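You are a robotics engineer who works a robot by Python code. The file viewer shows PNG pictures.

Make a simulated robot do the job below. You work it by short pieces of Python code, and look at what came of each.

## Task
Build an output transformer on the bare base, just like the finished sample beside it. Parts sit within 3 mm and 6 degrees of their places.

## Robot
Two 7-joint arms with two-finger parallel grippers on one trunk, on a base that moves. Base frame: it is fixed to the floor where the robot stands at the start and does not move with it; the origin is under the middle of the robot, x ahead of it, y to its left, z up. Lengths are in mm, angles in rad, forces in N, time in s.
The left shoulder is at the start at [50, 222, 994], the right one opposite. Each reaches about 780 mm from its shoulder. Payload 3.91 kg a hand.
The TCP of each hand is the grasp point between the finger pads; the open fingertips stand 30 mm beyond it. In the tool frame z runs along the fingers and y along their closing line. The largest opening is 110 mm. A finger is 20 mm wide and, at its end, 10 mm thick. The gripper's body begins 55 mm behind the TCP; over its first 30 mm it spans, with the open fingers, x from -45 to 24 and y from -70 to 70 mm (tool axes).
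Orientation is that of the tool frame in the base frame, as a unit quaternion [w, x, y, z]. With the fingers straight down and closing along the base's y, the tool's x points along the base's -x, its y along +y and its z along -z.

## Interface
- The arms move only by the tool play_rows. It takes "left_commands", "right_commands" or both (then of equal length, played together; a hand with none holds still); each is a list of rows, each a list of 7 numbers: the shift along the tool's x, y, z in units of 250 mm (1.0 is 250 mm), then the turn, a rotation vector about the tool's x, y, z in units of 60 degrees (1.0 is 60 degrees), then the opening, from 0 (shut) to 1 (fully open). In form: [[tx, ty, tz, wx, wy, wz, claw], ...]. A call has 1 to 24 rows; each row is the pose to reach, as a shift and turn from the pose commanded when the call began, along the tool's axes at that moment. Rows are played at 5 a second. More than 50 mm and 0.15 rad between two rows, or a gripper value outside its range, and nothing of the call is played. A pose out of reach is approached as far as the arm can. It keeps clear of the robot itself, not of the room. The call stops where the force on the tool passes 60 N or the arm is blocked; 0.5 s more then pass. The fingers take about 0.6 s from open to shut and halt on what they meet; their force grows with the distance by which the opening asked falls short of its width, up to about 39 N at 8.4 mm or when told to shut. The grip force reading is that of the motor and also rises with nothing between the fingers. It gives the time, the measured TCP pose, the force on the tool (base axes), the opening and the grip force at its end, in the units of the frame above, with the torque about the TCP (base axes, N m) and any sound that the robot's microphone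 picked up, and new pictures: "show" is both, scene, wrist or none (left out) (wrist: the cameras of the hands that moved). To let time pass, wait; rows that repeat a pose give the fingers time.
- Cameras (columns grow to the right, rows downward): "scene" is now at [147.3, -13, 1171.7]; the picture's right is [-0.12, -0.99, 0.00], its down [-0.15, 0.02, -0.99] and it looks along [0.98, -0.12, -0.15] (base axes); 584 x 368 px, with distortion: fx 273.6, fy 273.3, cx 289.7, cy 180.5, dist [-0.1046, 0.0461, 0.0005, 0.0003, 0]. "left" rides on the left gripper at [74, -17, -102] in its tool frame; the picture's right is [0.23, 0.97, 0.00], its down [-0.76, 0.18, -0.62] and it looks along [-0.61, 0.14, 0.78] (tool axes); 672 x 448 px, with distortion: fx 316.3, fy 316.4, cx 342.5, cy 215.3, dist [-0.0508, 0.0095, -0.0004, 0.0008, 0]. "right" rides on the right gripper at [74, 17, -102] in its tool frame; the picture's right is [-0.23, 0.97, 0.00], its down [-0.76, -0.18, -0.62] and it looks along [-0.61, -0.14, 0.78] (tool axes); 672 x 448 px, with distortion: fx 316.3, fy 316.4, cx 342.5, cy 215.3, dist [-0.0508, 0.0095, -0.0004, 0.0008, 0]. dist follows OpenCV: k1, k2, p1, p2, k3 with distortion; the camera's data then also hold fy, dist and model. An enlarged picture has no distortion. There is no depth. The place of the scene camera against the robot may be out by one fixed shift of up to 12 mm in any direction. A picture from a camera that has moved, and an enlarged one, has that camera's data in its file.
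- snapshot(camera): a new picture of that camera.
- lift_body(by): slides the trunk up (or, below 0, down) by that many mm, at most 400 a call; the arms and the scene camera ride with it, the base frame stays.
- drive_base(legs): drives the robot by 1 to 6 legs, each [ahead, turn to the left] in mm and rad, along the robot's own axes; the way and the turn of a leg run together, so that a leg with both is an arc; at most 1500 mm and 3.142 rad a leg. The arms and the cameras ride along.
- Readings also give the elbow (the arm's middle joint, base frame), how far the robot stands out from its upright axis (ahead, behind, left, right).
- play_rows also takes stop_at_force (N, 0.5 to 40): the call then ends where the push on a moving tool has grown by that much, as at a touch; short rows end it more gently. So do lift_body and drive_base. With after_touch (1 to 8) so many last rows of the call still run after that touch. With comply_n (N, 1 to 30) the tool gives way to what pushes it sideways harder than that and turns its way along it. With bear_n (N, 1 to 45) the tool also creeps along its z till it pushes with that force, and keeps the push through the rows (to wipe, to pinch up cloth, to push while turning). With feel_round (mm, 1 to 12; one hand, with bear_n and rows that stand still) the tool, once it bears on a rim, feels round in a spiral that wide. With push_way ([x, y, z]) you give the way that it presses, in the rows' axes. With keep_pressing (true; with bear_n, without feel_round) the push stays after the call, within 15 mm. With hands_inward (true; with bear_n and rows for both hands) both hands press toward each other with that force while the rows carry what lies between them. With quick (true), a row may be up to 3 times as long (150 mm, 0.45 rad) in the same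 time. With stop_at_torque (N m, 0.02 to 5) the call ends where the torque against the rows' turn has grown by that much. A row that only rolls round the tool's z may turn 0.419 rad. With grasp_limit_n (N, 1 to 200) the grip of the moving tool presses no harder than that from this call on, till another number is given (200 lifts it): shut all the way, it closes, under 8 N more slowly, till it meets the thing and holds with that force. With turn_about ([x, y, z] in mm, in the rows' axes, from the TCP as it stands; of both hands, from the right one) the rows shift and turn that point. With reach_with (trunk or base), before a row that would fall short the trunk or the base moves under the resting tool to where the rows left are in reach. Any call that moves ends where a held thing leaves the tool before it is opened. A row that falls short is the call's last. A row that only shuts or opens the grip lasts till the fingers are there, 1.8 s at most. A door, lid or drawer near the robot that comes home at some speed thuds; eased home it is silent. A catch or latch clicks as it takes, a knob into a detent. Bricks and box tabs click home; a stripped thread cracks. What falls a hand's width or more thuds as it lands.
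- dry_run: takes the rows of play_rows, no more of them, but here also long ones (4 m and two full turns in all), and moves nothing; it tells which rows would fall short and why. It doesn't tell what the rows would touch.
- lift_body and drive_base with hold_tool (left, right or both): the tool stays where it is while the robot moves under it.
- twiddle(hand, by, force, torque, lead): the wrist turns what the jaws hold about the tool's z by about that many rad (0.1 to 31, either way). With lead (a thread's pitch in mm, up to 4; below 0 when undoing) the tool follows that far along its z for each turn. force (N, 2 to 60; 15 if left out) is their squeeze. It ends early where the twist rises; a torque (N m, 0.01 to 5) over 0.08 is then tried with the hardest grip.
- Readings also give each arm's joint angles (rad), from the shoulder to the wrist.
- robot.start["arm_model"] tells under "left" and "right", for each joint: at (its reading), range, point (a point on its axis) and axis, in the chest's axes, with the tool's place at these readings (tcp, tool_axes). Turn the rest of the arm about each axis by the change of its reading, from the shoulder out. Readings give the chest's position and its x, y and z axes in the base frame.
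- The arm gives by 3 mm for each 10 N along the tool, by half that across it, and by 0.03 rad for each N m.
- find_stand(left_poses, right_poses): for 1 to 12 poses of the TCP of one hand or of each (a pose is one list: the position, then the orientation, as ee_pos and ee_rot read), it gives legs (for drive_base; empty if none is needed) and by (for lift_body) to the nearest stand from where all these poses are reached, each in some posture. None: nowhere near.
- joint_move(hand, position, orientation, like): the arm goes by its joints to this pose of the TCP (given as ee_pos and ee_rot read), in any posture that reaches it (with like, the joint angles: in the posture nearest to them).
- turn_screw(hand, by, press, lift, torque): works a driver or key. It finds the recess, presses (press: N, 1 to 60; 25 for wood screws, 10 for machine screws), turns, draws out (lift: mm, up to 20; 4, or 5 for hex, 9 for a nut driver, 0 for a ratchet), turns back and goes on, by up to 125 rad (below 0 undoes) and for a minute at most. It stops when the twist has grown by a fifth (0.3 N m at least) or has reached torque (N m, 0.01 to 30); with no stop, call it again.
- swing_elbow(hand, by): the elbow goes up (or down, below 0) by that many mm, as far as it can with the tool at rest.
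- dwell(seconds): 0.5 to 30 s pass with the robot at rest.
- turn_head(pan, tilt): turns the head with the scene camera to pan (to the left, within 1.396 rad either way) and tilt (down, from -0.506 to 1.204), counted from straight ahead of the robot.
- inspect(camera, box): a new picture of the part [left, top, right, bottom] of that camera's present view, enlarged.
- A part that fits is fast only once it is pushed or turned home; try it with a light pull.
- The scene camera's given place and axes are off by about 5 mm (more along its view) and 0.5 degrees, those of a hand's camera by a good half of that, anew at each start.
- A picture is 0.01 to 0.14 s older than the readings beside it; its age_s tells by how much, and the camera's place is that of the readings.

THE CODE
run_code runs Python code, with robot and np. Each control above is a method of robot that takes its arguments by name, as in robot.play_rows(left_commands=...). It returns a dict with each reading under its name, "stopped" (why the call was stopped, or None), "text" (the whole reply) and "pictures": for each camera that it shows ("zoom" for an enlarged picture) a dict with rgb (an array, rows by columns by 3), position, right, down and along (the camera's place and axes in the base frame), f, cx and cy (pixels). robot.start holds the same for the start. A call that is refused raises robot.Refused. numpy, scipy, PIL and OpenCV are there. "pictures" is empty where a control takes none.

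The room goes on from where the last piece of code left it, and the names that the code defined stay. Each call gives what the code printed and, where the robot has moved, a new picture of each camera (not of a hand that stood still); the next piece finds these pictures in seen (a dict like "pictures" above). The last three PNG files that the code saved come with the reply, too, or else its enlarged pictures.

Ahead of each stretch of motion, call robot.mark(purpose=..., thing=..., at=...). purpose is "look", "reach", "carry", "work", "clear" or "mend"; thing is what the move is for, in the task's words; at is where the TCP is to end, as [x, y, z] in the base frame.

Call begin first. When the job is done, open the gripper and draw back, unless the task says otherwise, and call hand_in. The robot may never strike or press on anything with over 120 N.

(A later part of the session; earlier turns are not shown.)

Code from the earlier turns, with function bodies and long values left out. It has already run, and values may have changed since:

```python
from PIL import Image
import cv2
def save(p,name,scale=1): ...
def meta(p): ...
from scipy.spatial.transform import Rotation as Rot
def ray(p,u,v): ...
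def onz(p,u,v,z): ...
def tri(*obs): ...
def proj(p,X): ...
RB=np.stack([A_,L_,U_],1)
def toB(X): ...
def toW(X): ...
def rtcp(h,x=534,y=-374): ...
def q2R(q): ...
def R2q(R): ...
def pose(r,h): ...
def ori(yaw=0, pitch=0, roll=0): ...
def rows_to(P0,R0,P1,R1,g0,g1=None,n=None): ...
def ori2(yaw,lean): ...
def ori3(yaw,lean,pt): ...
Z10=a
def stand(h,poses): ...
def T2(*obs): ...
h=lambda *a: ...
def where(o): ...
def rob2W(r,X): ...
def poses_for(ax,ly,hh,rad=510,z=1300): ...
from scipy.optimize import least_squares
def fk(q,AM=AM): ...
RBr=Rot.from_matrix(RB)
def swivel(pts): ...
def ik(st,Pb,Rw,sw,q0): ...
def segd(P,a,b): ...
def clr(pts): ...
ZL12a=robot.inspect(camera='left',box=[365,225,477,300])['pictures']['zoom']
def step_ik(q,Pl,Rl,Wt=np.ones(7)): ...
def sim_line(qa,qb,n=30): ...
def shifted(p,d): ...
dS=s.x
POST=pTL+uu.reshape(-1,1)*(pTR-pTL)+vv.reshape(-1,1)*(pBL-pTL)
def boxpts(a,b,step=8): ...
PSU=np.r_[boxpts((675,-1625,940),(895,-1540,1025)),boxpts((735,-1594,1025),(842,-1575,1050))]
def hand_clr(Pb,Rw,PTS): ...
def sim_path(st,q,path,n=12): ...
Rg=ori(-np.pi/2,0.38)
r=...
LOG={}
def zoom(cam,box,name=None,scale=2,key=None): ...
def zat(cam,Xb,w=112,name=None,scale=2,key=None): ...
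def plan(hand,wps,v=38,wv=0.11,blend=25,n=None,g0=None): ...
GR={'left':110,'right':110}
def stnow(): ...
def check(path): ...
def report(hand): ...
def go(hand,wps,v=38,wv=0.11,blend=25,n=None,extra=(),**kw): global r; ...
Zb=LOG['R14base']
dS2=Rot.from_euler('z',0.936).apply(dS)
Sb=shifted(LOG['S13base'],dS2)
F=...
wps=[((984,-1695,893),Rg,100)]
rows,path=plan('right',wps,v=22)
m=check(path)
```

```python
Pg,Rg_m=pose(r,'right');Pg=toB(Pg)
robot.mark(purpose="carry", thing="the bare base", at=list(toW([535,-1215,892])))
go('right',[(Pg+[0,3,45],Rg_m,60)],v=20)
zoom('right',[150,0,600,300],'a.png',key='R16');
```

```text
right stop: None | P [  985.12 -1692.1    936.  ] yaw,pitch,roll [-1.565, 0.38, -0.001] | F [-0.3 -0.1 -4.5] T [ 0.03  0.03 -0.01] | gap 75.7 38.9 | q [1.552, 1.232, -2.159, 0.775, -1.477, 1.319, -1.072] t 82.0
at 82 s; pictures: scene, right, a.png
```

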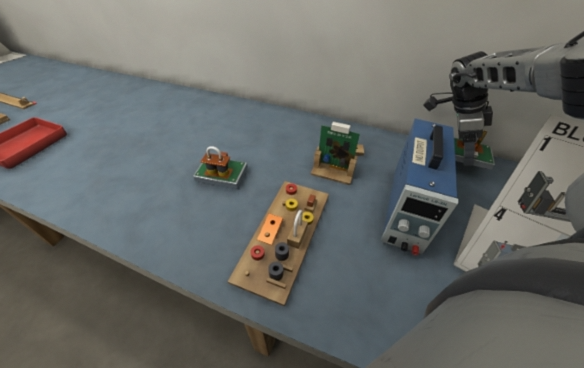

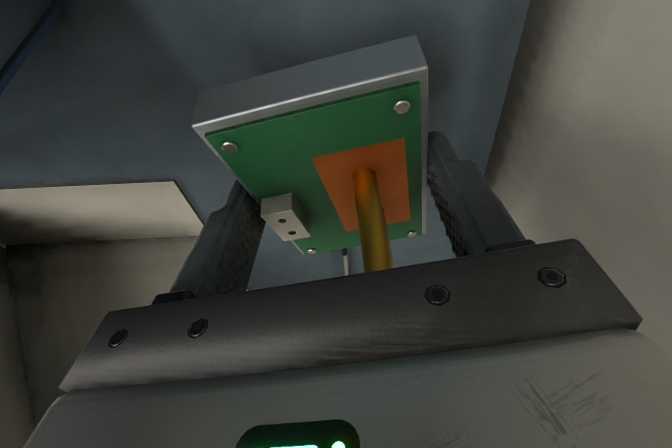

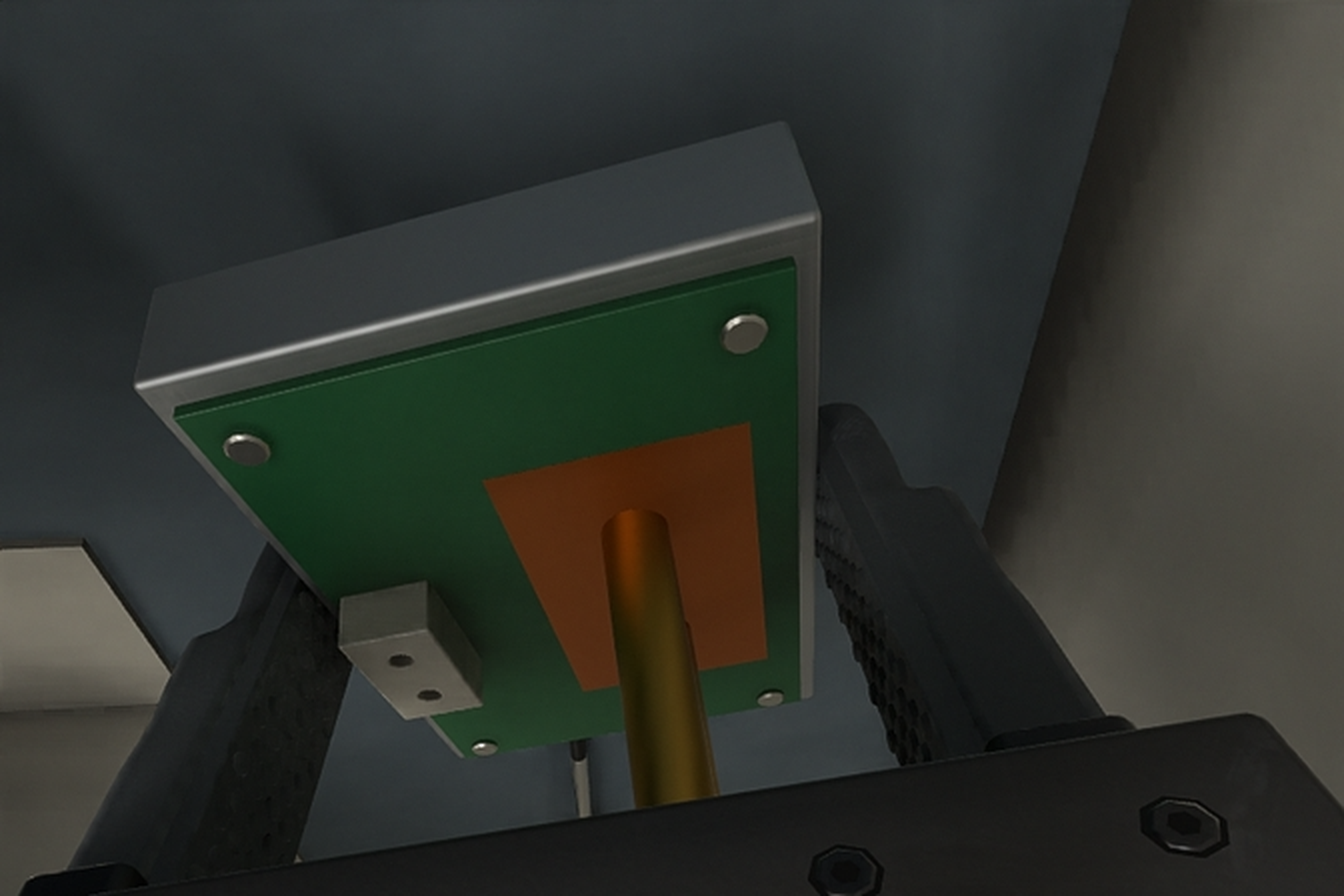

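```python
Rs=ori(0,0.38)
wps=[((985,-1680,1105),Rg,60),((900,-1530,1125),ori(-1.2,0.38),60),((570,-1240,1045),ori(-0.1,0.38),60),((531,-1215,960),Rs,60),((531,-1215,899),Rs,60)]
rows,path=plan('right',wps); m=check(path)
BB=boxpts((945,-1768,857),(1023,-1654,876),10); BBl=(RBr.inv()*Rg_m).inv().apply(BB-Pg)
from scipy.spatial import cKDTree
KD=cKDTree(np.r_[PSU,POST])
mb=min(KD.query((RBr.inv()*R).apply(BBl)+P)[0].min() for P,R in path); print('base clearance',mb, max(np.linalg.norm(a[0]-b[0]) for a,b in zip(path,path[1:])))
assert mb>20 and m.min()>18
if go('right',wps):
    P,R=pose(r,'right')
    go('right',[(toB(P)+[0,0,-12],R,60)],n=6,stop_at_force=5)
```

```text
model end q [ 1.53  0.11 -2.06  1.52 -1.86  1.36 -0.68] clearances [ 89. 122.  94.  24.]
base clearance 31.396180453796177 45.111633283917456
right stop: None | P [  530.77 -1215.49   898.4 ] yaw,pitch,roll [0.002, 0.374, -0.004] | F [ 0.9 -1.3 -4.5] T [ 0.02  0.03 -0.03] | gap 75.7 39.0 | q [1.513, 0.122, -2.039, 1.532, -1.876, 1.379, -0.682] t 87.2
right stop: stopped in row 5 (right hand): the force on the tool changed by as much as was asked; the commanded pose now lies on the row's line, as far along as the tool got | P [  531.06 -1214.68   894.3 ] yaw,pitch,roll [0.001, 0.376, -0.005] | F [ 0.   0.1 -4.1] T [ 0.    0.03 -0.02] | gap 75.7 39.1 | q [1.501, 0.115, -2.044, 1.518, -1.883, 1.372, -0.684] t 88.7
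   > stopped in row 5 (right hand): the force on the tool changed by as much as was asked; the commanded pose now lies on the row's line, as far along as the tool got
at 89 s; pictures: scene, right
```

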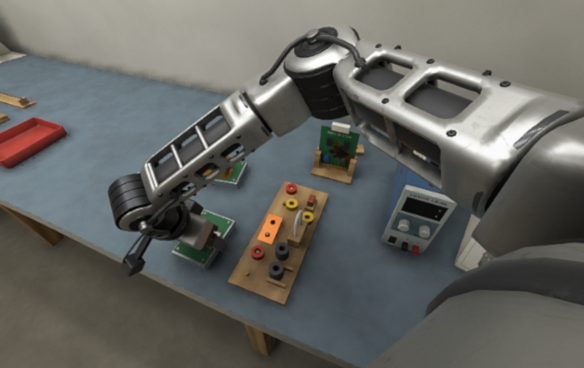

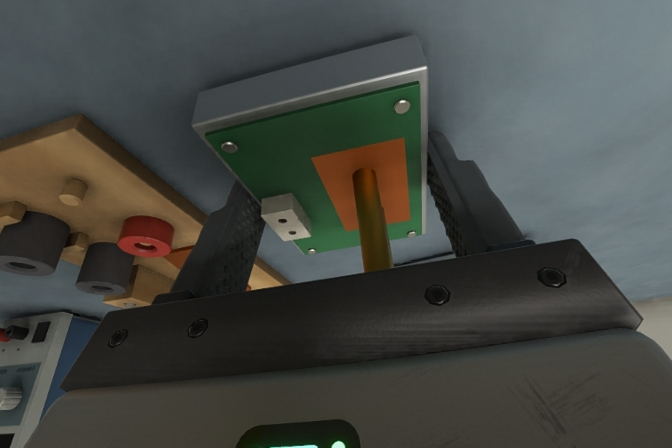

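```python
zoom('right',[0,140,270,320],'c.png',key='R17parts')
zoom('right',[150,0,600,300],key='R17')
P,R=pose(r,'right');P=toB(P)
robot.mark(purpose="clear", thing="the bare base", at=list(toW([545,-1225,985])))
rows,_=plan('right',[(P+[0,0,-1.0],R,100)],n=2); rows[0][6]=60/110; rows[0][:6]=rows[1][:6]
r=robot.play_rows(right_commands=rows);GR['right']=100;report('right')
go('right',[(P+[0,0,50],R,100),((545,-1225,985),ori(),90)],v=25)
zoom('right',[150,0,600,300],'a.png',key='R18')
zat('scene',(545,-1215,890),110,'b.png',key='S18');
```

```text
right stop: None | P [  530.76 -1215.13   892.3 ] yaw,pitch,roll [0.0, 0.376, -0.004] | F [ 0.7 -0.1  1. ] T [-0.   -0.01 -0.01] | gap 99.5 0.1 | q [1.497, 0.117, -2.046, 1.518, -1.887, 1.37, -0.681] t 89.5
right stop: None | P [  544.83 -1225.14   984.6 ] yaw,pitch,roll [0.003, 0.004, 0.003] | F [-0.2 -1.1  0. ] T [-0.03  0.    0.  ] | gap 89.5 0.0 | q [1.602, 0.412, -1.808, 1.655, -1.562, 1.346, -0.967] t 91.3
at 91 s; pictures: scene, right, c.png, a.png, b.png
```

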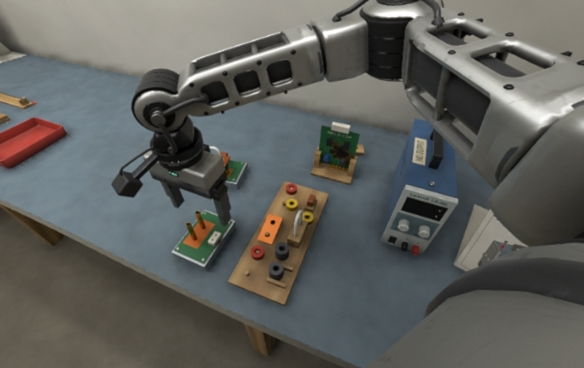

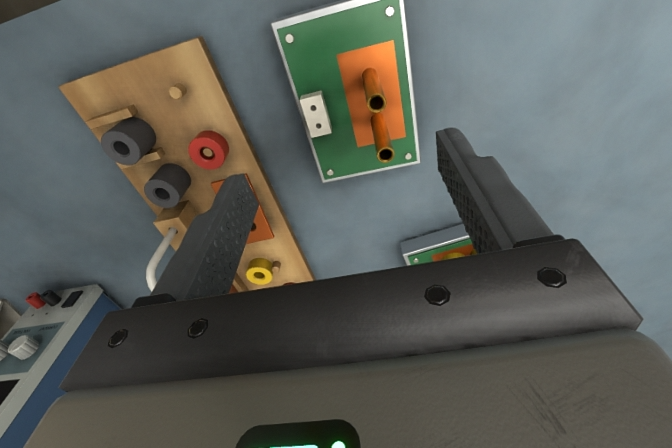

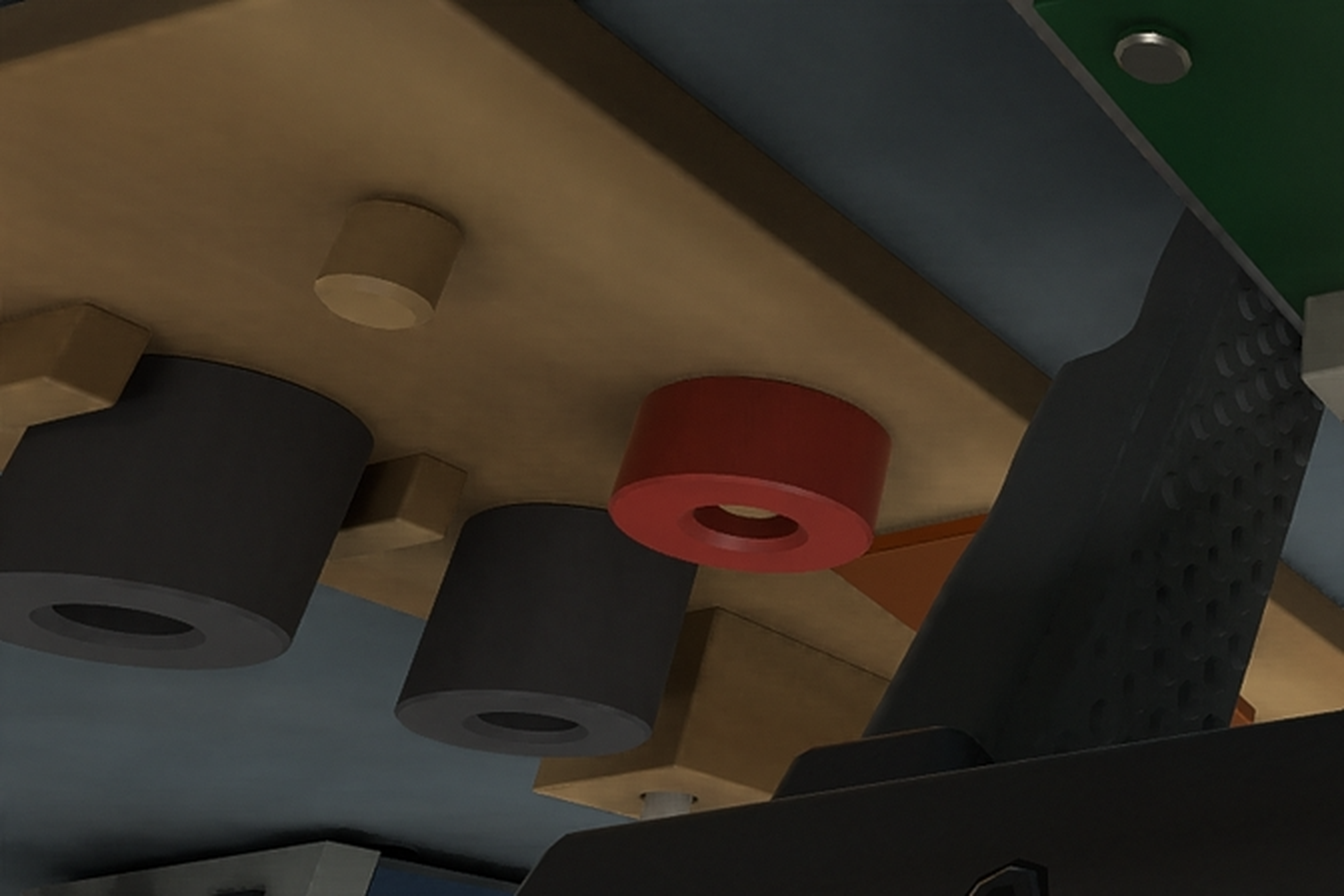

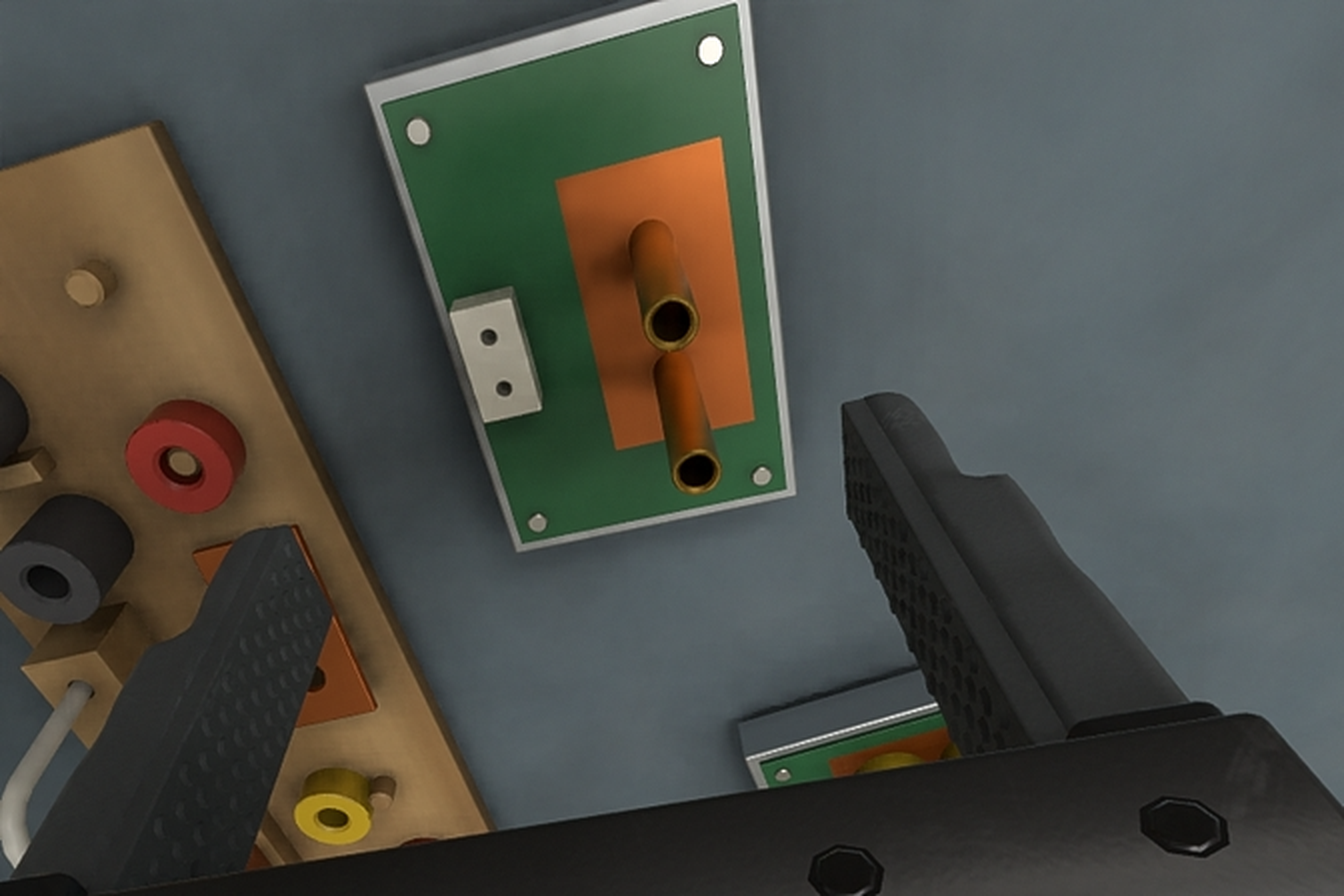

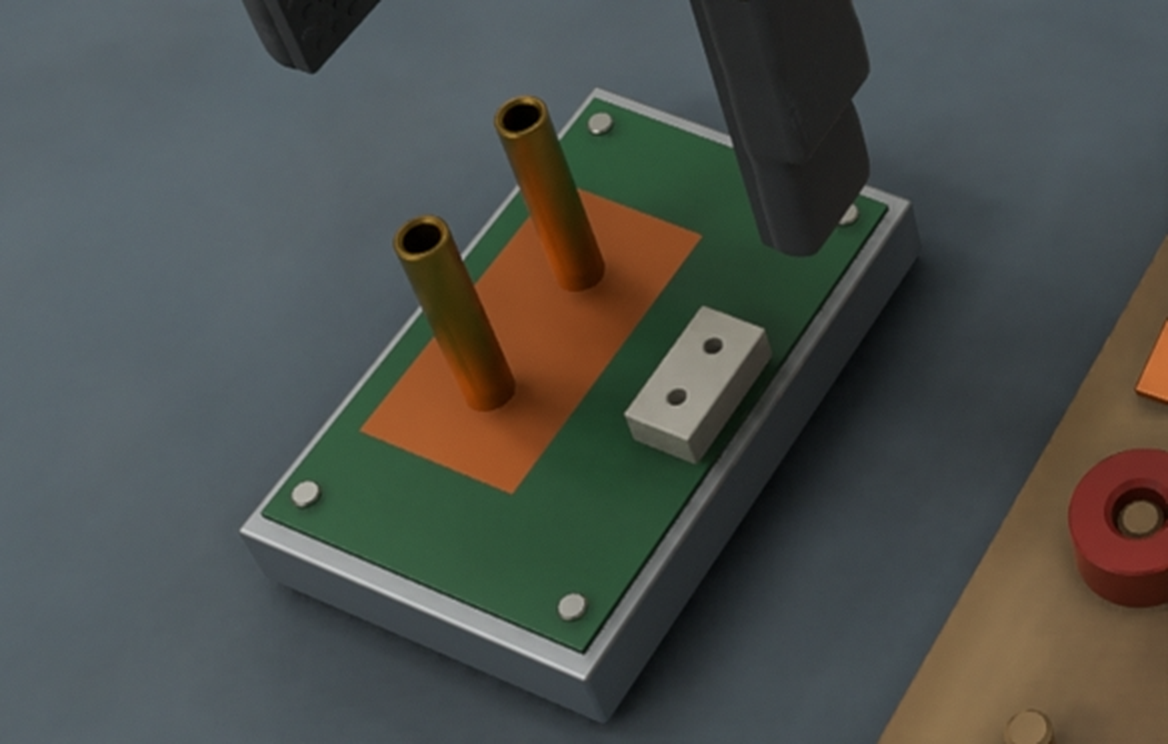

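```python
zoom('right',[290,70,440,170],'a.png',key='R18b')
zoom('right',[60,70,390,290],'b.png',key='R18c')
zoom('scene',[205,175,375,282],'c.png',key='S18c');
```

```text
at 91 s; pictures: a.png, b.png, c.png
```

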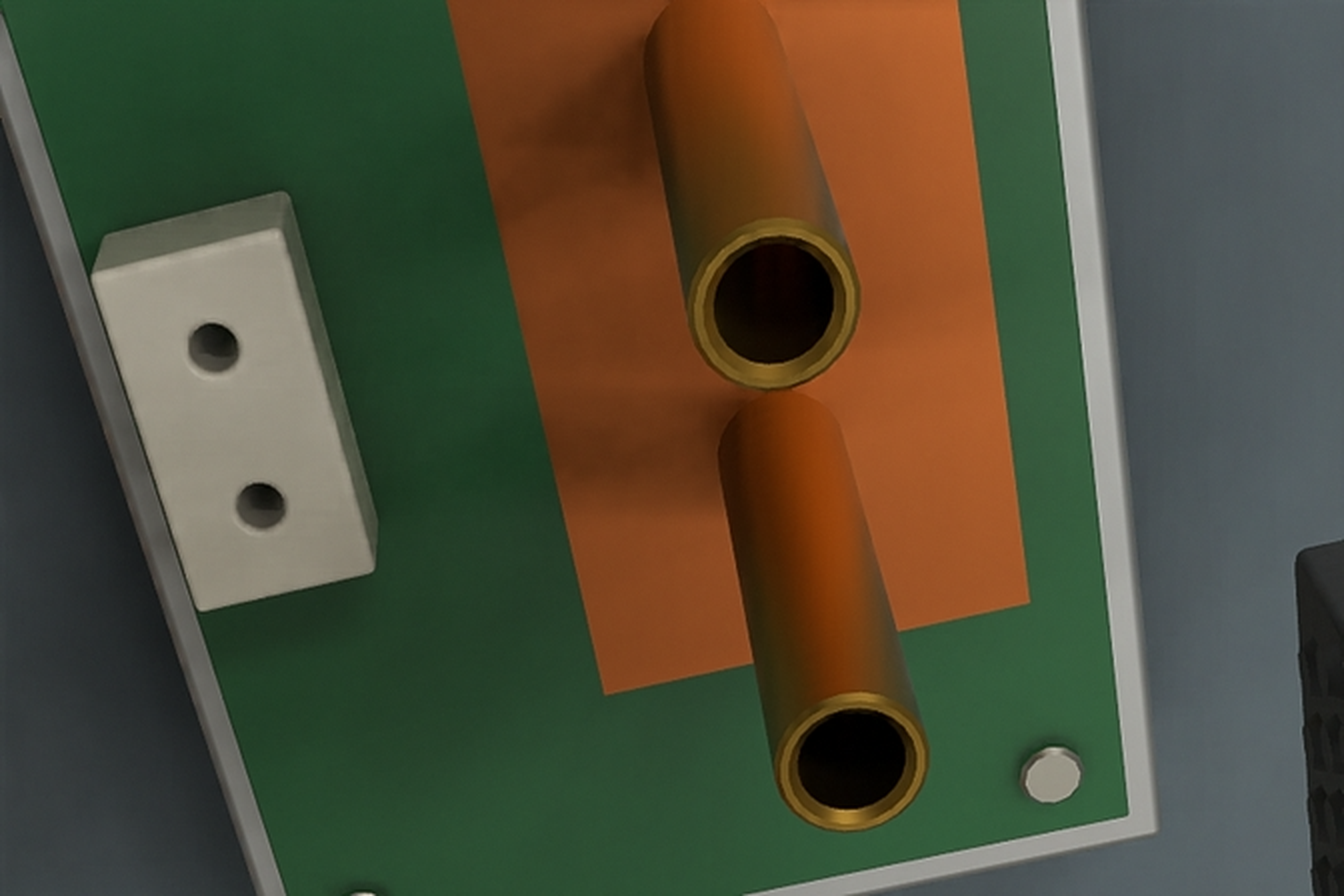

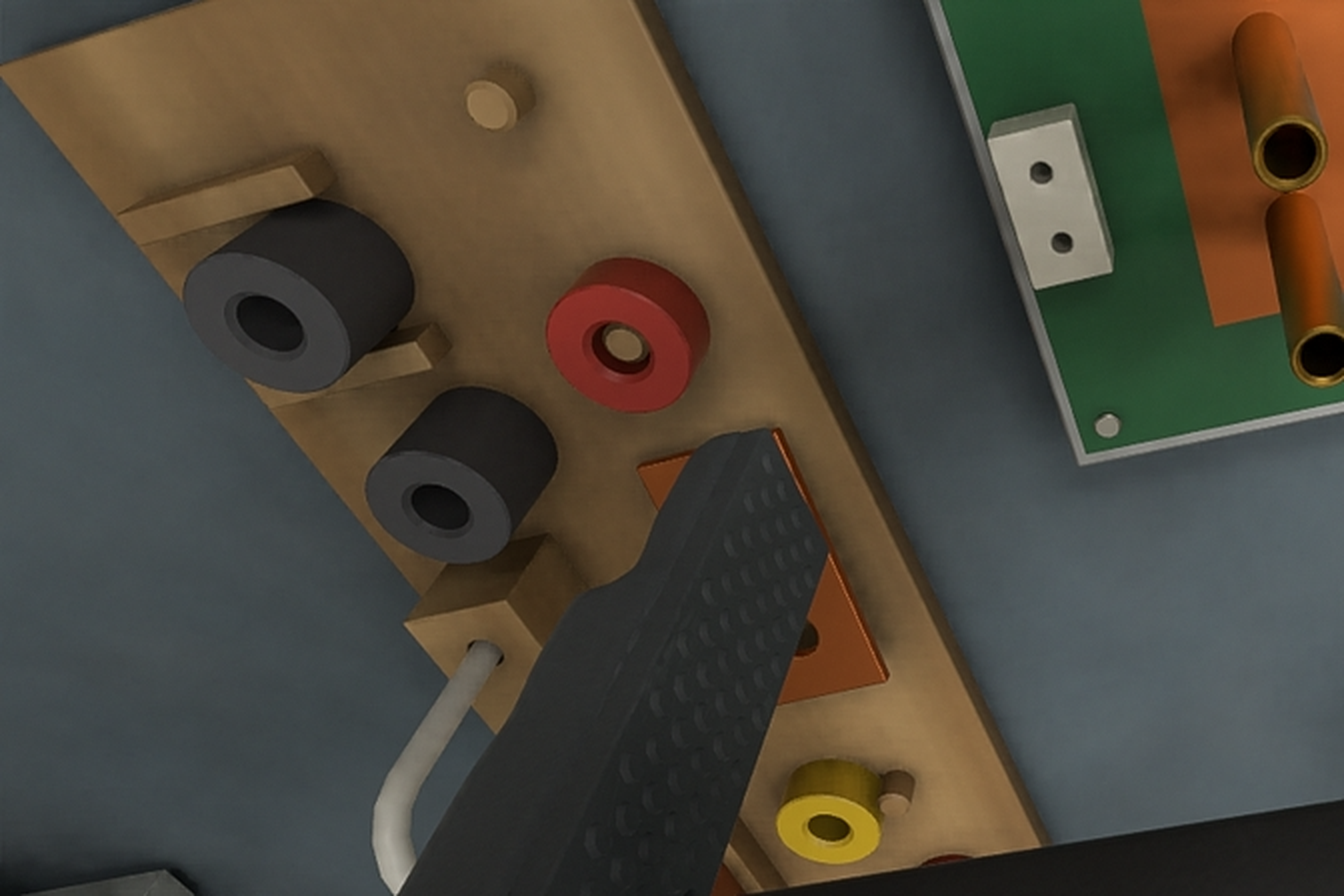

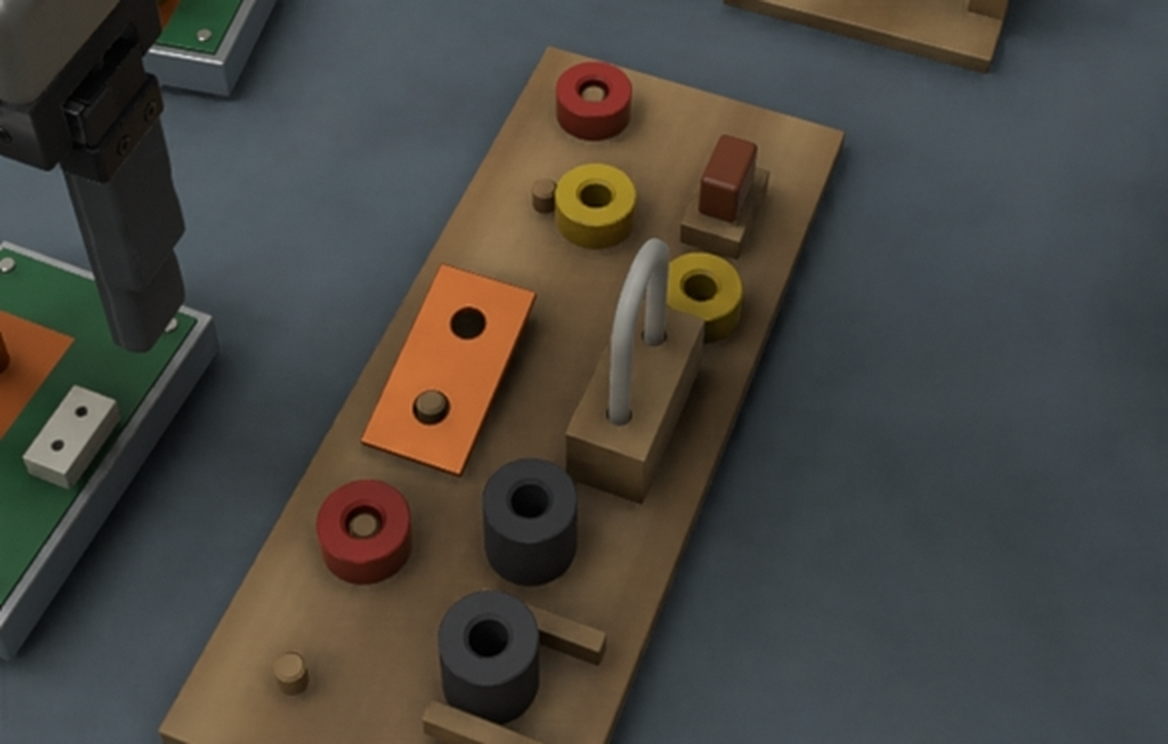

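```python
import re
OBS=[]  # (key, point name, u, v) in 2x pixels
def add(key,**pts):
    global OBS
    OBS=[o for o in OBS if not(o[0]==key and o[1] in pts)]
    for n,(u,v) in pts.items(): OBS.append((key,n,(u-0.5)/2,(v-0.5)/2))
def pre(p,**k): return {p+'_'+n:v for n,v in k.items()}
add('R14base',**pre('b0',sFL=(362,244),sBL=(868,95),sFR=(615,768),sBR=(966,688),hL=(517,556),hR=(548,621),tL=(819,670),tR=(863,831),pFL=(609,302),pBL=(890,224),pFR=(736,667),pBR=(954,615)))
add('S13base',**pre('b0',sFR=(748,584),sBR=(723,425),hR=(565,503),hL=(506,489),tR=(688,270),tL=(543,239),pFR=(661,500)))
add('R17',**pre('b1',sFL=(246,451),sBL=(744,334),sFR=(484,749),sBR=(769,699),hL=(400,660),hR=(428,695),pFL=(483,480),pBL=(750,423),pFR=(583,691),pBR=(767,658)))
add('R18',**pre('b1',sFL=(418,131),sBL=(710,49),sFR=(537,523),sBR=(762,476),pFL=(556,181),pBL=(721,137)))
add('R18b',**pre('b1',sBR=(1052,776),hL=(214,349),hR=(261,506),tL=(774,305),tR=(852,764),pFR=(605,695),pBR=(1030,602)))
add('S18',**pre('b1',sBL=(305,492),sFL=(572,605),sBR=(600,122),tL=(421,238),tR=(521,116),hL=(677,397),hR=(712,345),pBL=(360,430),pFL=(513,493),pFR=(701,236)),peg=(1028,729),redpeg=(1140,517))
add('R18c',peg=(490,105),redpeg=(623,345),g1=(264,324),g2=(437,507),yA=(828,828),peg2=(894,803),plNL=(779,430),plNR=(638,468),plFL=(886,681),uN=(485,653),ubR=(404,624),ubL=(507,600))
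add('S18c',peg=(290,665),redpeg=(364,525),g1=(488,635),g2=(529,498),yA=(596,192),yB=(700,285),peg2=(543,188),red2peg=(593,93),plNL=(362,441),plNR=(460,471),plFL=(441,265),plFR=(535,292),uN=(619,417),uF=(655,339),ubL=(567,432),ubR=(644,455),peg4=(430,402),plHF=(468,322))
add('R13parts',g2=(509,164),yA=(745,606),yB=(561,583),peg2=(808,575),red2peg=(846,728),plNL=(771,103),plNR=(637,162),plFL=(840,387),plFR=(714,437),uN=(505,352),ubR=(441,319),ubL=(538,281),peg4=(723,210),plHF=(758,341))
add('R17parts',peg=(372,305),g1=(116,624),g2=(523,724),uN=(668,799),ubR=(534,793),ubL=(676,765))
BM0=dict(sa=48.,sb=30.,sz=1.,pc=32.,pd=17.,ty=12.,tx=14.6,tz=49.,hx=6.,hy=-27.5,hz=9.)
def bpt(n,M):
    sx=-1 if n[-1]=='L' else 1
    if n[0]=='s': return np.array([sx*M['sa'],(1 if n[1]=='B' else -1)*M['sb'],M['sz']])
    if n[0]=='p': return np.array([sx*M['pc'],M['ty']+(1 if n[1]=='B' else -1)*M['pd'],0])
    if n[0]=='t': return np.array([sx*M['tx'],M['ty'],M['tz']])
    if n[0]=='h': return np.array([sx*M['hx'],M['hy'],M['hz']])
def grp(key): return re.match(r'[A-Z]\d+',key).group(0)
def cam0(p): return toB(p['position']),RB.T@np.stack([p['right'],p['down'],p['along']],1)
def camc(p,mount,noise=None):
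    C,R=cam0(p);C=C+R@mount[:3];R=R@Rot.from_rotvec(mount[3:]).as_matrix()
    if noise is not None:
        c=toB(p['tcp'][0]) if 'tcp' in p else C;N=Rot.from_rotvec(noise[3:]).as_matrix();C=c+N@(C-c)+noise[:3];R=N@R
    return C,R
def pj(p,C,R,X):
    x=(np.atleast_2d(X)-C)@R;return np.stack([p['cx']+p['f']*x[:,0]/x[:,2],p['cy']+p['f']*x[:,1]/x[:,2]],1)
SOL={}
def BA(verbose=True):
    keys=sorted({o[0] for o in OBS});G=sorted({grp(k) for k in keys});cams=sorted({LOG[k]['cam'] for k in keys})
    names=sorted({o[1] for o in OBS if '_' not in o[1]});bases=sorted({o[1].split('_')[0] for o in OBS if '_' in o[1]})
    V={}
    for c in cams: V['m'+c]=np.zeros(6)
    for g in G: V[g]=np.zeros(6)
    for n in names: V[n]=toB(tri(*[(LOG[o[0]],o[2],o[3]) for o in OBS if o[1]==n])[0])
    for b in bases: V[b]=np.array([984,-1711,876,-np.pi/2]) if b=='b0' else np.array([545,-1215,876,0.])
    V['M']=np.array(list(BM0.values()))
    for k in V:
        if k in SOL: V[k]=SOL[k]
    idx={};i=0
    for k in V: idx[k]=slice(i,i+len(V[k]));i+=len(V[k])
    def f(x,raw=False):
        v={k:x[s] for k,s in idx.items()};M=dict(zip(BM0,v['M']));cc={k:camc(LOG[k],v['m'+LOG[k]['cam']],v[grp(k)]) for k in keys};res=[]
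        Rz={b:Rot.from_euler('z',v[b][3]).as_matrix() for b in bases}
        for k,n,u,w in OBS:
            if '_' in n: b,m=n.split('_');X=v[b][:3]+Rz[b]@bpt(m,M)
            else: X=v[n]
            res.append((pj(LOG[k],*cc[k],X)[0]-[u,w])/0.5)
        if raw: return np.array(res)*0.5
        for c in cams: res.append(v['m'+c]/([10]*3+[.01]*3 if c=='scene' else [2.5]*3+[.005]*3))
        for g in G: res.append(v[g]/([.5]*3+[.002]*3))
        for b in bases[1:]: res.append([(v[b][2]-v[bases[1]][2])/0.1])
        res.append([(v['b0'][2]-v['b1'][2])/0.7])
        return np.concatenate(res)
    s=least_squares(f,np.concatenate(list(V.values())),x_scale='jac',loss='soft_l1',f_scale=2)
    SOL.update({k:s.x[sl] for k,sl in idx.items()});e=f(s.x,True)
    print('rms px',np.sqrt((e**2).mean()).round(2),'worst',[(OBS[i][:2],e[i].round(1).tolist()) for i in np.argsort(-np.abs(e).max(1))[:4]])
    if verbose:
        for k in V: print(k,np.round(SOL[k],4 if len(SOL[k]) in(4,6) else 2).tolist())
BA()
```

```text
rms px 0.34 worst [(('S18c', 'uN'), [0.2, -2.1]), (('S18c', 'ubR'), [-0.2, 1.1]), (('R17', 'b1_sFL'), [0.1, -0.9]), (('S18c', 'yA'), [-0.3, 0.9])]
mright [0.827, -1.0193, 0.7944, -0.0031, -0.0024, 0.0034]
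mscene [0.5636, 9.738, -1.5082, 0.0035, 0.0035, -0.0072]
R13 [0.1263, 0.2158, 0.134, 0.0013, -0.0014, 0.0]
R14 [0.0338, 0.0185, 0.1562, -0.0001, 0.0007, -0.0006]
R17 [0.1552, -0.2414, 0.0124, 0.0002, -0.0003, 0.0]
R18 [-0.31, 0.0134, -0.2995, -0.0008, 0.001, -0.0004]
S13 [-0.0338, -0.0185, 0.0063, -0.0007, 0.0005, 0.0003]
S18 [0.0174, 0.0103, -0.0188, 0.0005, -0.0007, -0.0002]
g1 [529.78, -1376.67, 893.73]
g2 [570.23, -1370.44, 893.73]
peg [509.01, -1328.22, 878.54]
peg2 [684.97, -1325.19, 877.97]
peg4 [596.66, -1327.07, 878.54]
plFL [641.21, -1309.51, 882.67]
plFR [642.85, -1340.64, 882.05]
plHF [625.69, -1325.7, 880.35]
plNL [581.12, -1311.53, 870.69]
plNR [582.29, -1342.98, 871.99]
red2peg [729.42, -1324.01, 878.62]
redpeg [552.88, -1327.72, 879.39]
uF [419.46, -1452.51, 1210.67]
uN [605.68, -1382.82, 893.14]
ubL [594.39, -1371.21, 892.59]
ubR [594.76, -1394.4, 893.29]
yA [686.44, -1342.73, 881.56]
yB [665.01, -1386.36, 881.9]
b0 [984.9362, -1706.3973, 882.3801, -1.5644]
b1 [542.1818, -1215.284, 882.7031, 0.0011]
M [45.98, 28.99, 1.07, 30.96, 16.97, 12.04, 14.55, 49.27, 5.96, -25.92, 8.72]
at 91 s; pictures: none, as the robot has not moved
```

```python
def CAM(key):
    p=LOG[key];return camc(p,SOL.get('m'+p['cam'],np.zeros(6)),SOL.get(grp(key)))
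def toolB(key):
    P,R=LOG[key]['tcp'];n=SOL.get(grp(key),np.zeros(6));return toB(P)+n[:3],Rot.from_rotvec(n[3:])*RBr.inv()*R
def draw(key,polys,name,scale=2,cam=None,col=(0,255,255)):
    p=LOG[key];C,R=cam or CAM(key);im=np.array(Image.fromarray(p['rgb']).resize((p['rgb'].shape[1]*scale,p['rgb'].shape[0]*scale),Image.LANCZOS))
    for X in polys:
        uv=pj(p,C,R,np.array(X,float))*scale+(scale-1)/2
        if len(uv)==1: cv2.drawMarker(im,tuple(int(round(a)) for a in uv[0]),col,cv2.MARKER_CROSS,14,1)
        else: cv2.polylines(im,[np.round(np.clip(uv,-2e4,2e4)*16).astype(np.int32)],False,col,1,cv2.LINE_AA,4)
    Image.fromarray(im).save(name)
def fingers(key,gap):
    P,R=toolB(key);return [R.apply([[10,s*gap/2,-20],[10,s*gap/2,30],[-10,s*gap/2,30],[-10,s*gap/2,-20]])+P for s in(1,-1)]
zoom('right',[385,112,535,212],key='R18f1');zoom('right',[160,160,310,260],key='R18f2')
draw('R18f1',fingers('R18f1',89.5),'a.png');draw('R18f2',fingers('R18f1',89.5),'b.png')
zoom('scene',[150,172,247,233],key='S18f');draw('S18f',fingers('R18f1',89.5),'c.png')
```

```text
at 91 s; pictures: a.png, b.png, c.png
```

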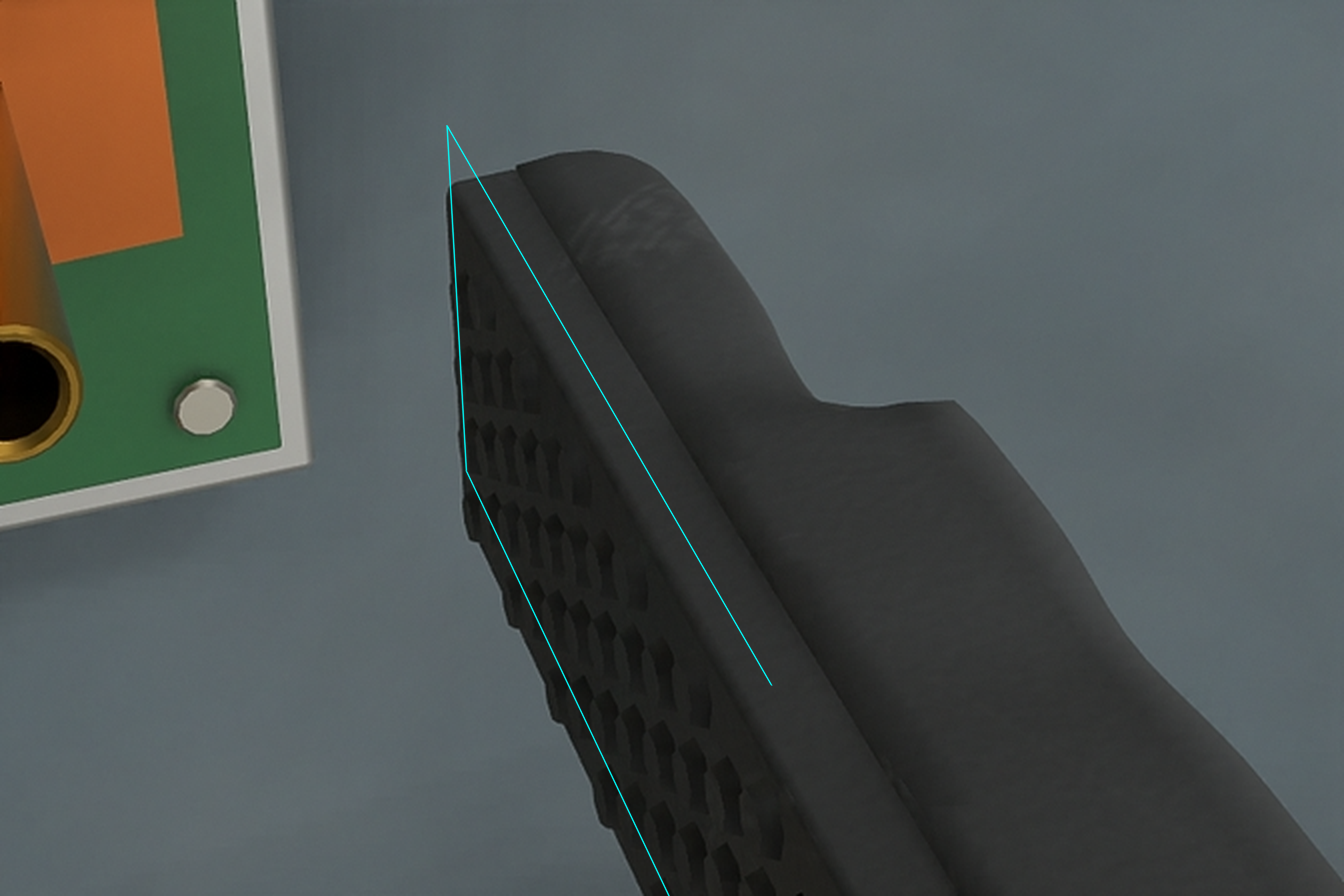

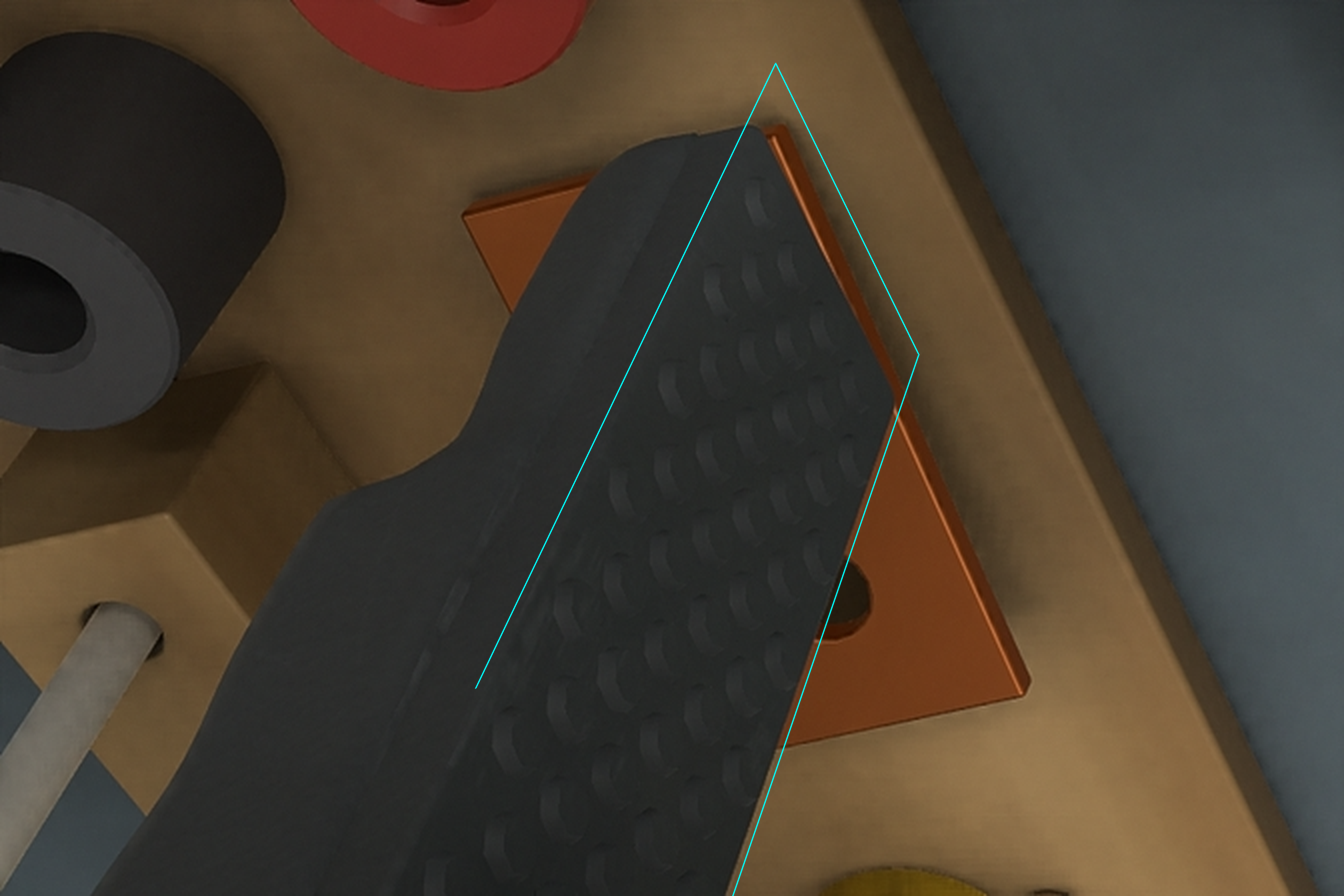

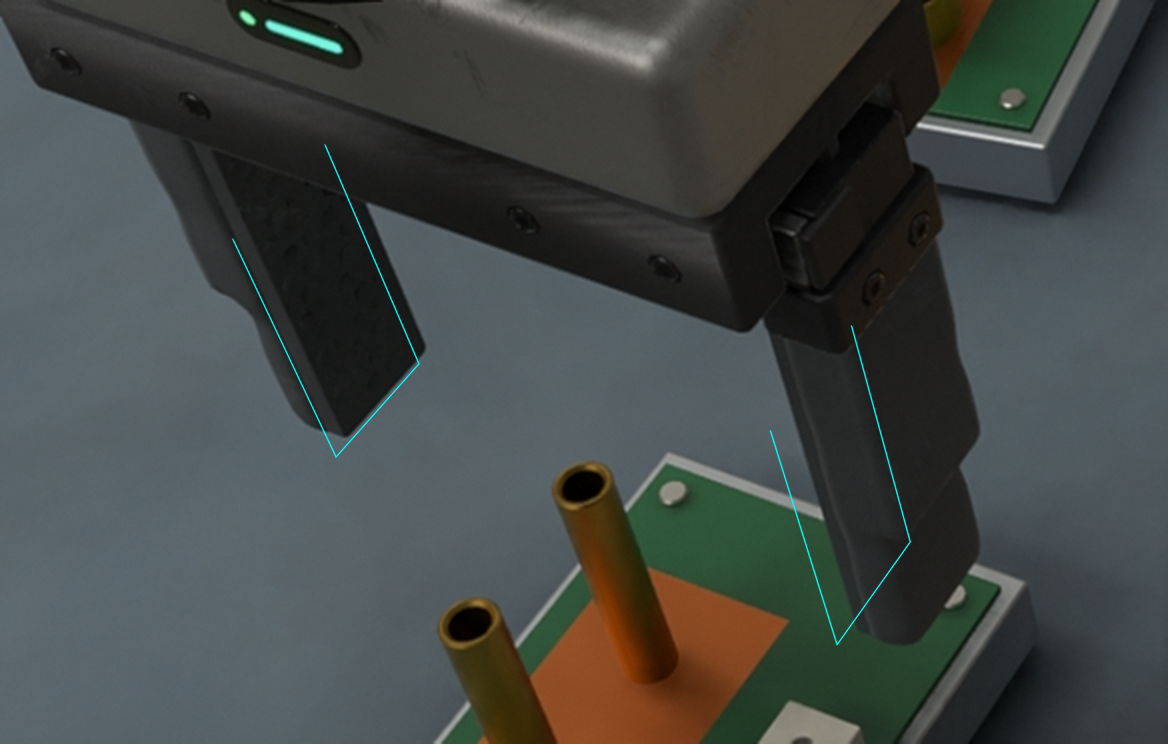

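```python
TOBS=[]  # (picture key, hand picture key, tool point, u, v)
def addT(key,hk,gap,**pts):
    for n,(u,v) in pts.items(): TOBS.append((key,hk,np.array([10 if n[0]=='p' else -10,gap/2*(1 if n[1]=='p' else -1),29.8]),(u-.5)/2,(v-.5)/2))
addT('R18f1','R18f1',89.5,pp=(445,183),mp=(467,535))
addT('R18f2','R18f1',89.5,pm=(759,121),mm=(896,404))
addT('S18f','R18f1',89.5,pp=(346,439),mp=(427,350),pm=(851,626))
OBS=[o for o in OBS if o[1] not in('uF','uN')]
def BA(verbose=True):
    keys=sorted({o[0] for o in OBS}|{o[0] for o in TOBS});G=sorted({grp(k) for k in keys}|{grp(o[1]) for o in TOBS});cams=sorted({LOG[k]['cam'] for k in keys})
    names=sorted({o[1] for o in OBS if '_' not in o[1]});bases=sorted({o[1].split('_')[0] for o in OBS if '_' in o[1]})
    V={}
    for c in cams: V['m'+c]=np.zeros(6)
    for g in G: V[g]=np.zeros(6)
    for n in names: V[n]=toB(tri(*[(LOG[o[0]],o[2],o[3]) for o in OBS if o[1]==n])[0])
    for b in bases: V[b]=np.array([984,-1711,876,-np.pi/2]) if b=='b0' else np.array([545,-1215,876,0.])
    V['M']=np.array(list(BM0.values()))
    for k in V:
        if k in SOL: V[k]=SOL[k]
    idx={};i=0
    for k in V: idx[k]=slice(i,i+len(V[k]));i+=len(V[k])
    TP=[(toB(LOG[o[1]]['tcp'][0]),(RBr.inv()*LOG[o[1]]['tcp'][1]).apply(o[2])) for o in TOBS]
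    def f(x,raw=False):
        v={k:x[s] for k,s in idx.items()};M=dict(zip(BM0,v['M']));cc={k:camc(LOG[k],v['m'+LOG[k]['cam']],v[grp(k)]) for k in keys};res=[]
        Rz={b:Rot.from_euler('z',v[b][3]).as_matrix() for b in bases}
        for k,n,u,w in OBS:
            if '_' in n: b,m=n.split('_');X=v[b][:3]+Rz[b]@bpt(m,M)
            else: X=v[n]
            res.append((pj(LOG[k],*cc[k],X)[0]-[u,w])/0.5)
        for (k,hk,_,u,w),(P,d) in zip(TOBS,TP):
            n=v[grp(hk)];X=P+n[:3]+d+np.cross(n[3:],d);res.append((pj(LOG[k],*cc[k],X)[0]-[u,w])/(0.8 if k[0]=='S' else 2.5))
        if raw: return np.array(res)*0.5
        for c in cams: res.append(v['m'+c]/([10]*3+[.01]*3 if c=='scene' else [2.5]*3+[.005]*3))
        for g in G: res.append(v[g]/([.5]*3+[.002]*3))
        for b in bases[1:]: res.append([(v[b][2]-v[bases[1]][2])/0.1])
        res.append([(v['b0'][2]-v['b1'][2])/0.7])
        return np.concatenate(res)
    s=least_squares(f,np.concatenate(list(V.values())),x_scale='jac',loss='soft_l1',f_scale=2)
    SOL.update({k:s.x[sl] for k,sl in idx.items()});e=f(s.x,True);AL=[o[:2] for o in OBS]+[(o[0],'tool') for o in TOBS]
    print('rms px',np.sqrt((e**2).mean()).round(2),'worst',[(AL[i],e[i].round(1).tolist()) for i in np.argsort(-np.abs(e).max(1))[:4]])
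    for k in (V if verbose is True else (verbose or [])): print(k,np.round(SOL[k],4 if len(SOL[k]) in(4,6) else 2).tolist())
BA()
def bray(key,u,v,scale=2,cam=None):
    p=LOG[key];C,R=cam or CAM(key);u=(u-(scale-1)/2)/scale;v=(v-(scale-1)/2)/scale;d=R@[(u-p['cx'])/p['f'],(v-p['cy'])/p['f'],1];return C,d/np.linalg.norm(d)
def bz(key,u,v,z,**k): C,d=bray(key,u,v,**k);return C+d*(z-C[2])/d[2]
def btri(*obs):
    A=np.zeros((3,3));b=np.zeros(3);L=[]
    for k,u,v in obs:
        o,d=bray(k,u,v);M=np.eye(3)-np.outer(d,d);A+=M;b+=M@o;L.append((M,o))
    X=np.linalg.solve(A,b);return X,[round(float(np.linalg.norm(M@(X-o))),2) for M,o in L]
print('board corners',btri(('R13parts',949,761),('S18c',548,45)),btri(('R13parts',583,879),('S18c',844,131)))
print('cap top',btri(('R13parts',627,737),('S18c',729,163)))
save(LOG['R13far'],'a.png',2);save(LOG['S13far'],'b.png',2)
```

```text
rms px 0.33 worst [(('S18f', 'tool'), [0.2, -1.0]), (('S18c', 'ubR'), [-0.2, 1.0]), (('S18c', 'plFL'), [0.2, -1.0]), (('R17', 'b1_sFL'), [0.0, -0.9])]
mright [1.4385, -4.1263, 1.3618, -0.0033, -0.0023, 0.0034]
mscene [-1.355, 12.4309, 0.1336, 0.0047, 0.004, -0.0076]
R13 [0.2532, 0.2648, 0.0205, 0.0012, -0.0017, 0.0002]
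R14 [-0.1152, 0.0673, 0.2304, 0.0, 0.0007, -0.0009]
R17 [-0.2746, -0.2933, 0.3198, 0.0001, -0.0004, 0.0002]
R18 [0.1542, -0.0377, -0.6267, -0.0007, 0.0011, -0.0001]
S13 [0.1152, -0.0672, 0.0074, -0.0007, -0.0002, 0.0006]
S18 [-0.1342, 0.0632, -0.026, 0.0005, -0.0001, -0.0005]
g1 [528.38, -1375.39, 891.27]
g2 [568.79, -1369.18, 891.27]
peg [507.62, -1327.01, 876.1]
peg2 [683.51, -1323.96, 875.46]
peg4 [595.25, -1325.81, 875.92]
plFL [639.73, -1308.3, 880.21]
plFR [641.48, -1339.37, 879.35]
plHF [624.31, -1324.43, 877.68]
plNL [579.66, -1310.33, 868.26]
plNR [580.84, -1341.75, 869.53]
red2peg [728.2, -1322.7, 875.77]
redpeg [551.42, -1326.51, 876.93]
ubL [592.93, -1369.96, 890.14]
ubR [593.31, -1393.13, 890.84]
yA [684.99, -1341.49, 879.05]
yB [663.67, -1385.09, 879.19]
b0 [985.8892, -1705.3602, 879.7813, -1.5647]
b1 [540.7208, -1214.2306, 880.2619, 0.0015]
M [45.94, 28.95, 1.07, 30.93, 16.95, 12.03, 14.54, 49.22, 5.95, -25.9, 8.69]
board corners (array([  752.2 , -1295.92,   865.96]), [0.16, 0.16]) (array([  756.15, -1405.17,   863.36]), [0.04, 0.04])
cap top (array([  704.68, -1379.51,   890.23]), [0.08, 0.08])
at 91 s; pictures: a.png, b.png
```

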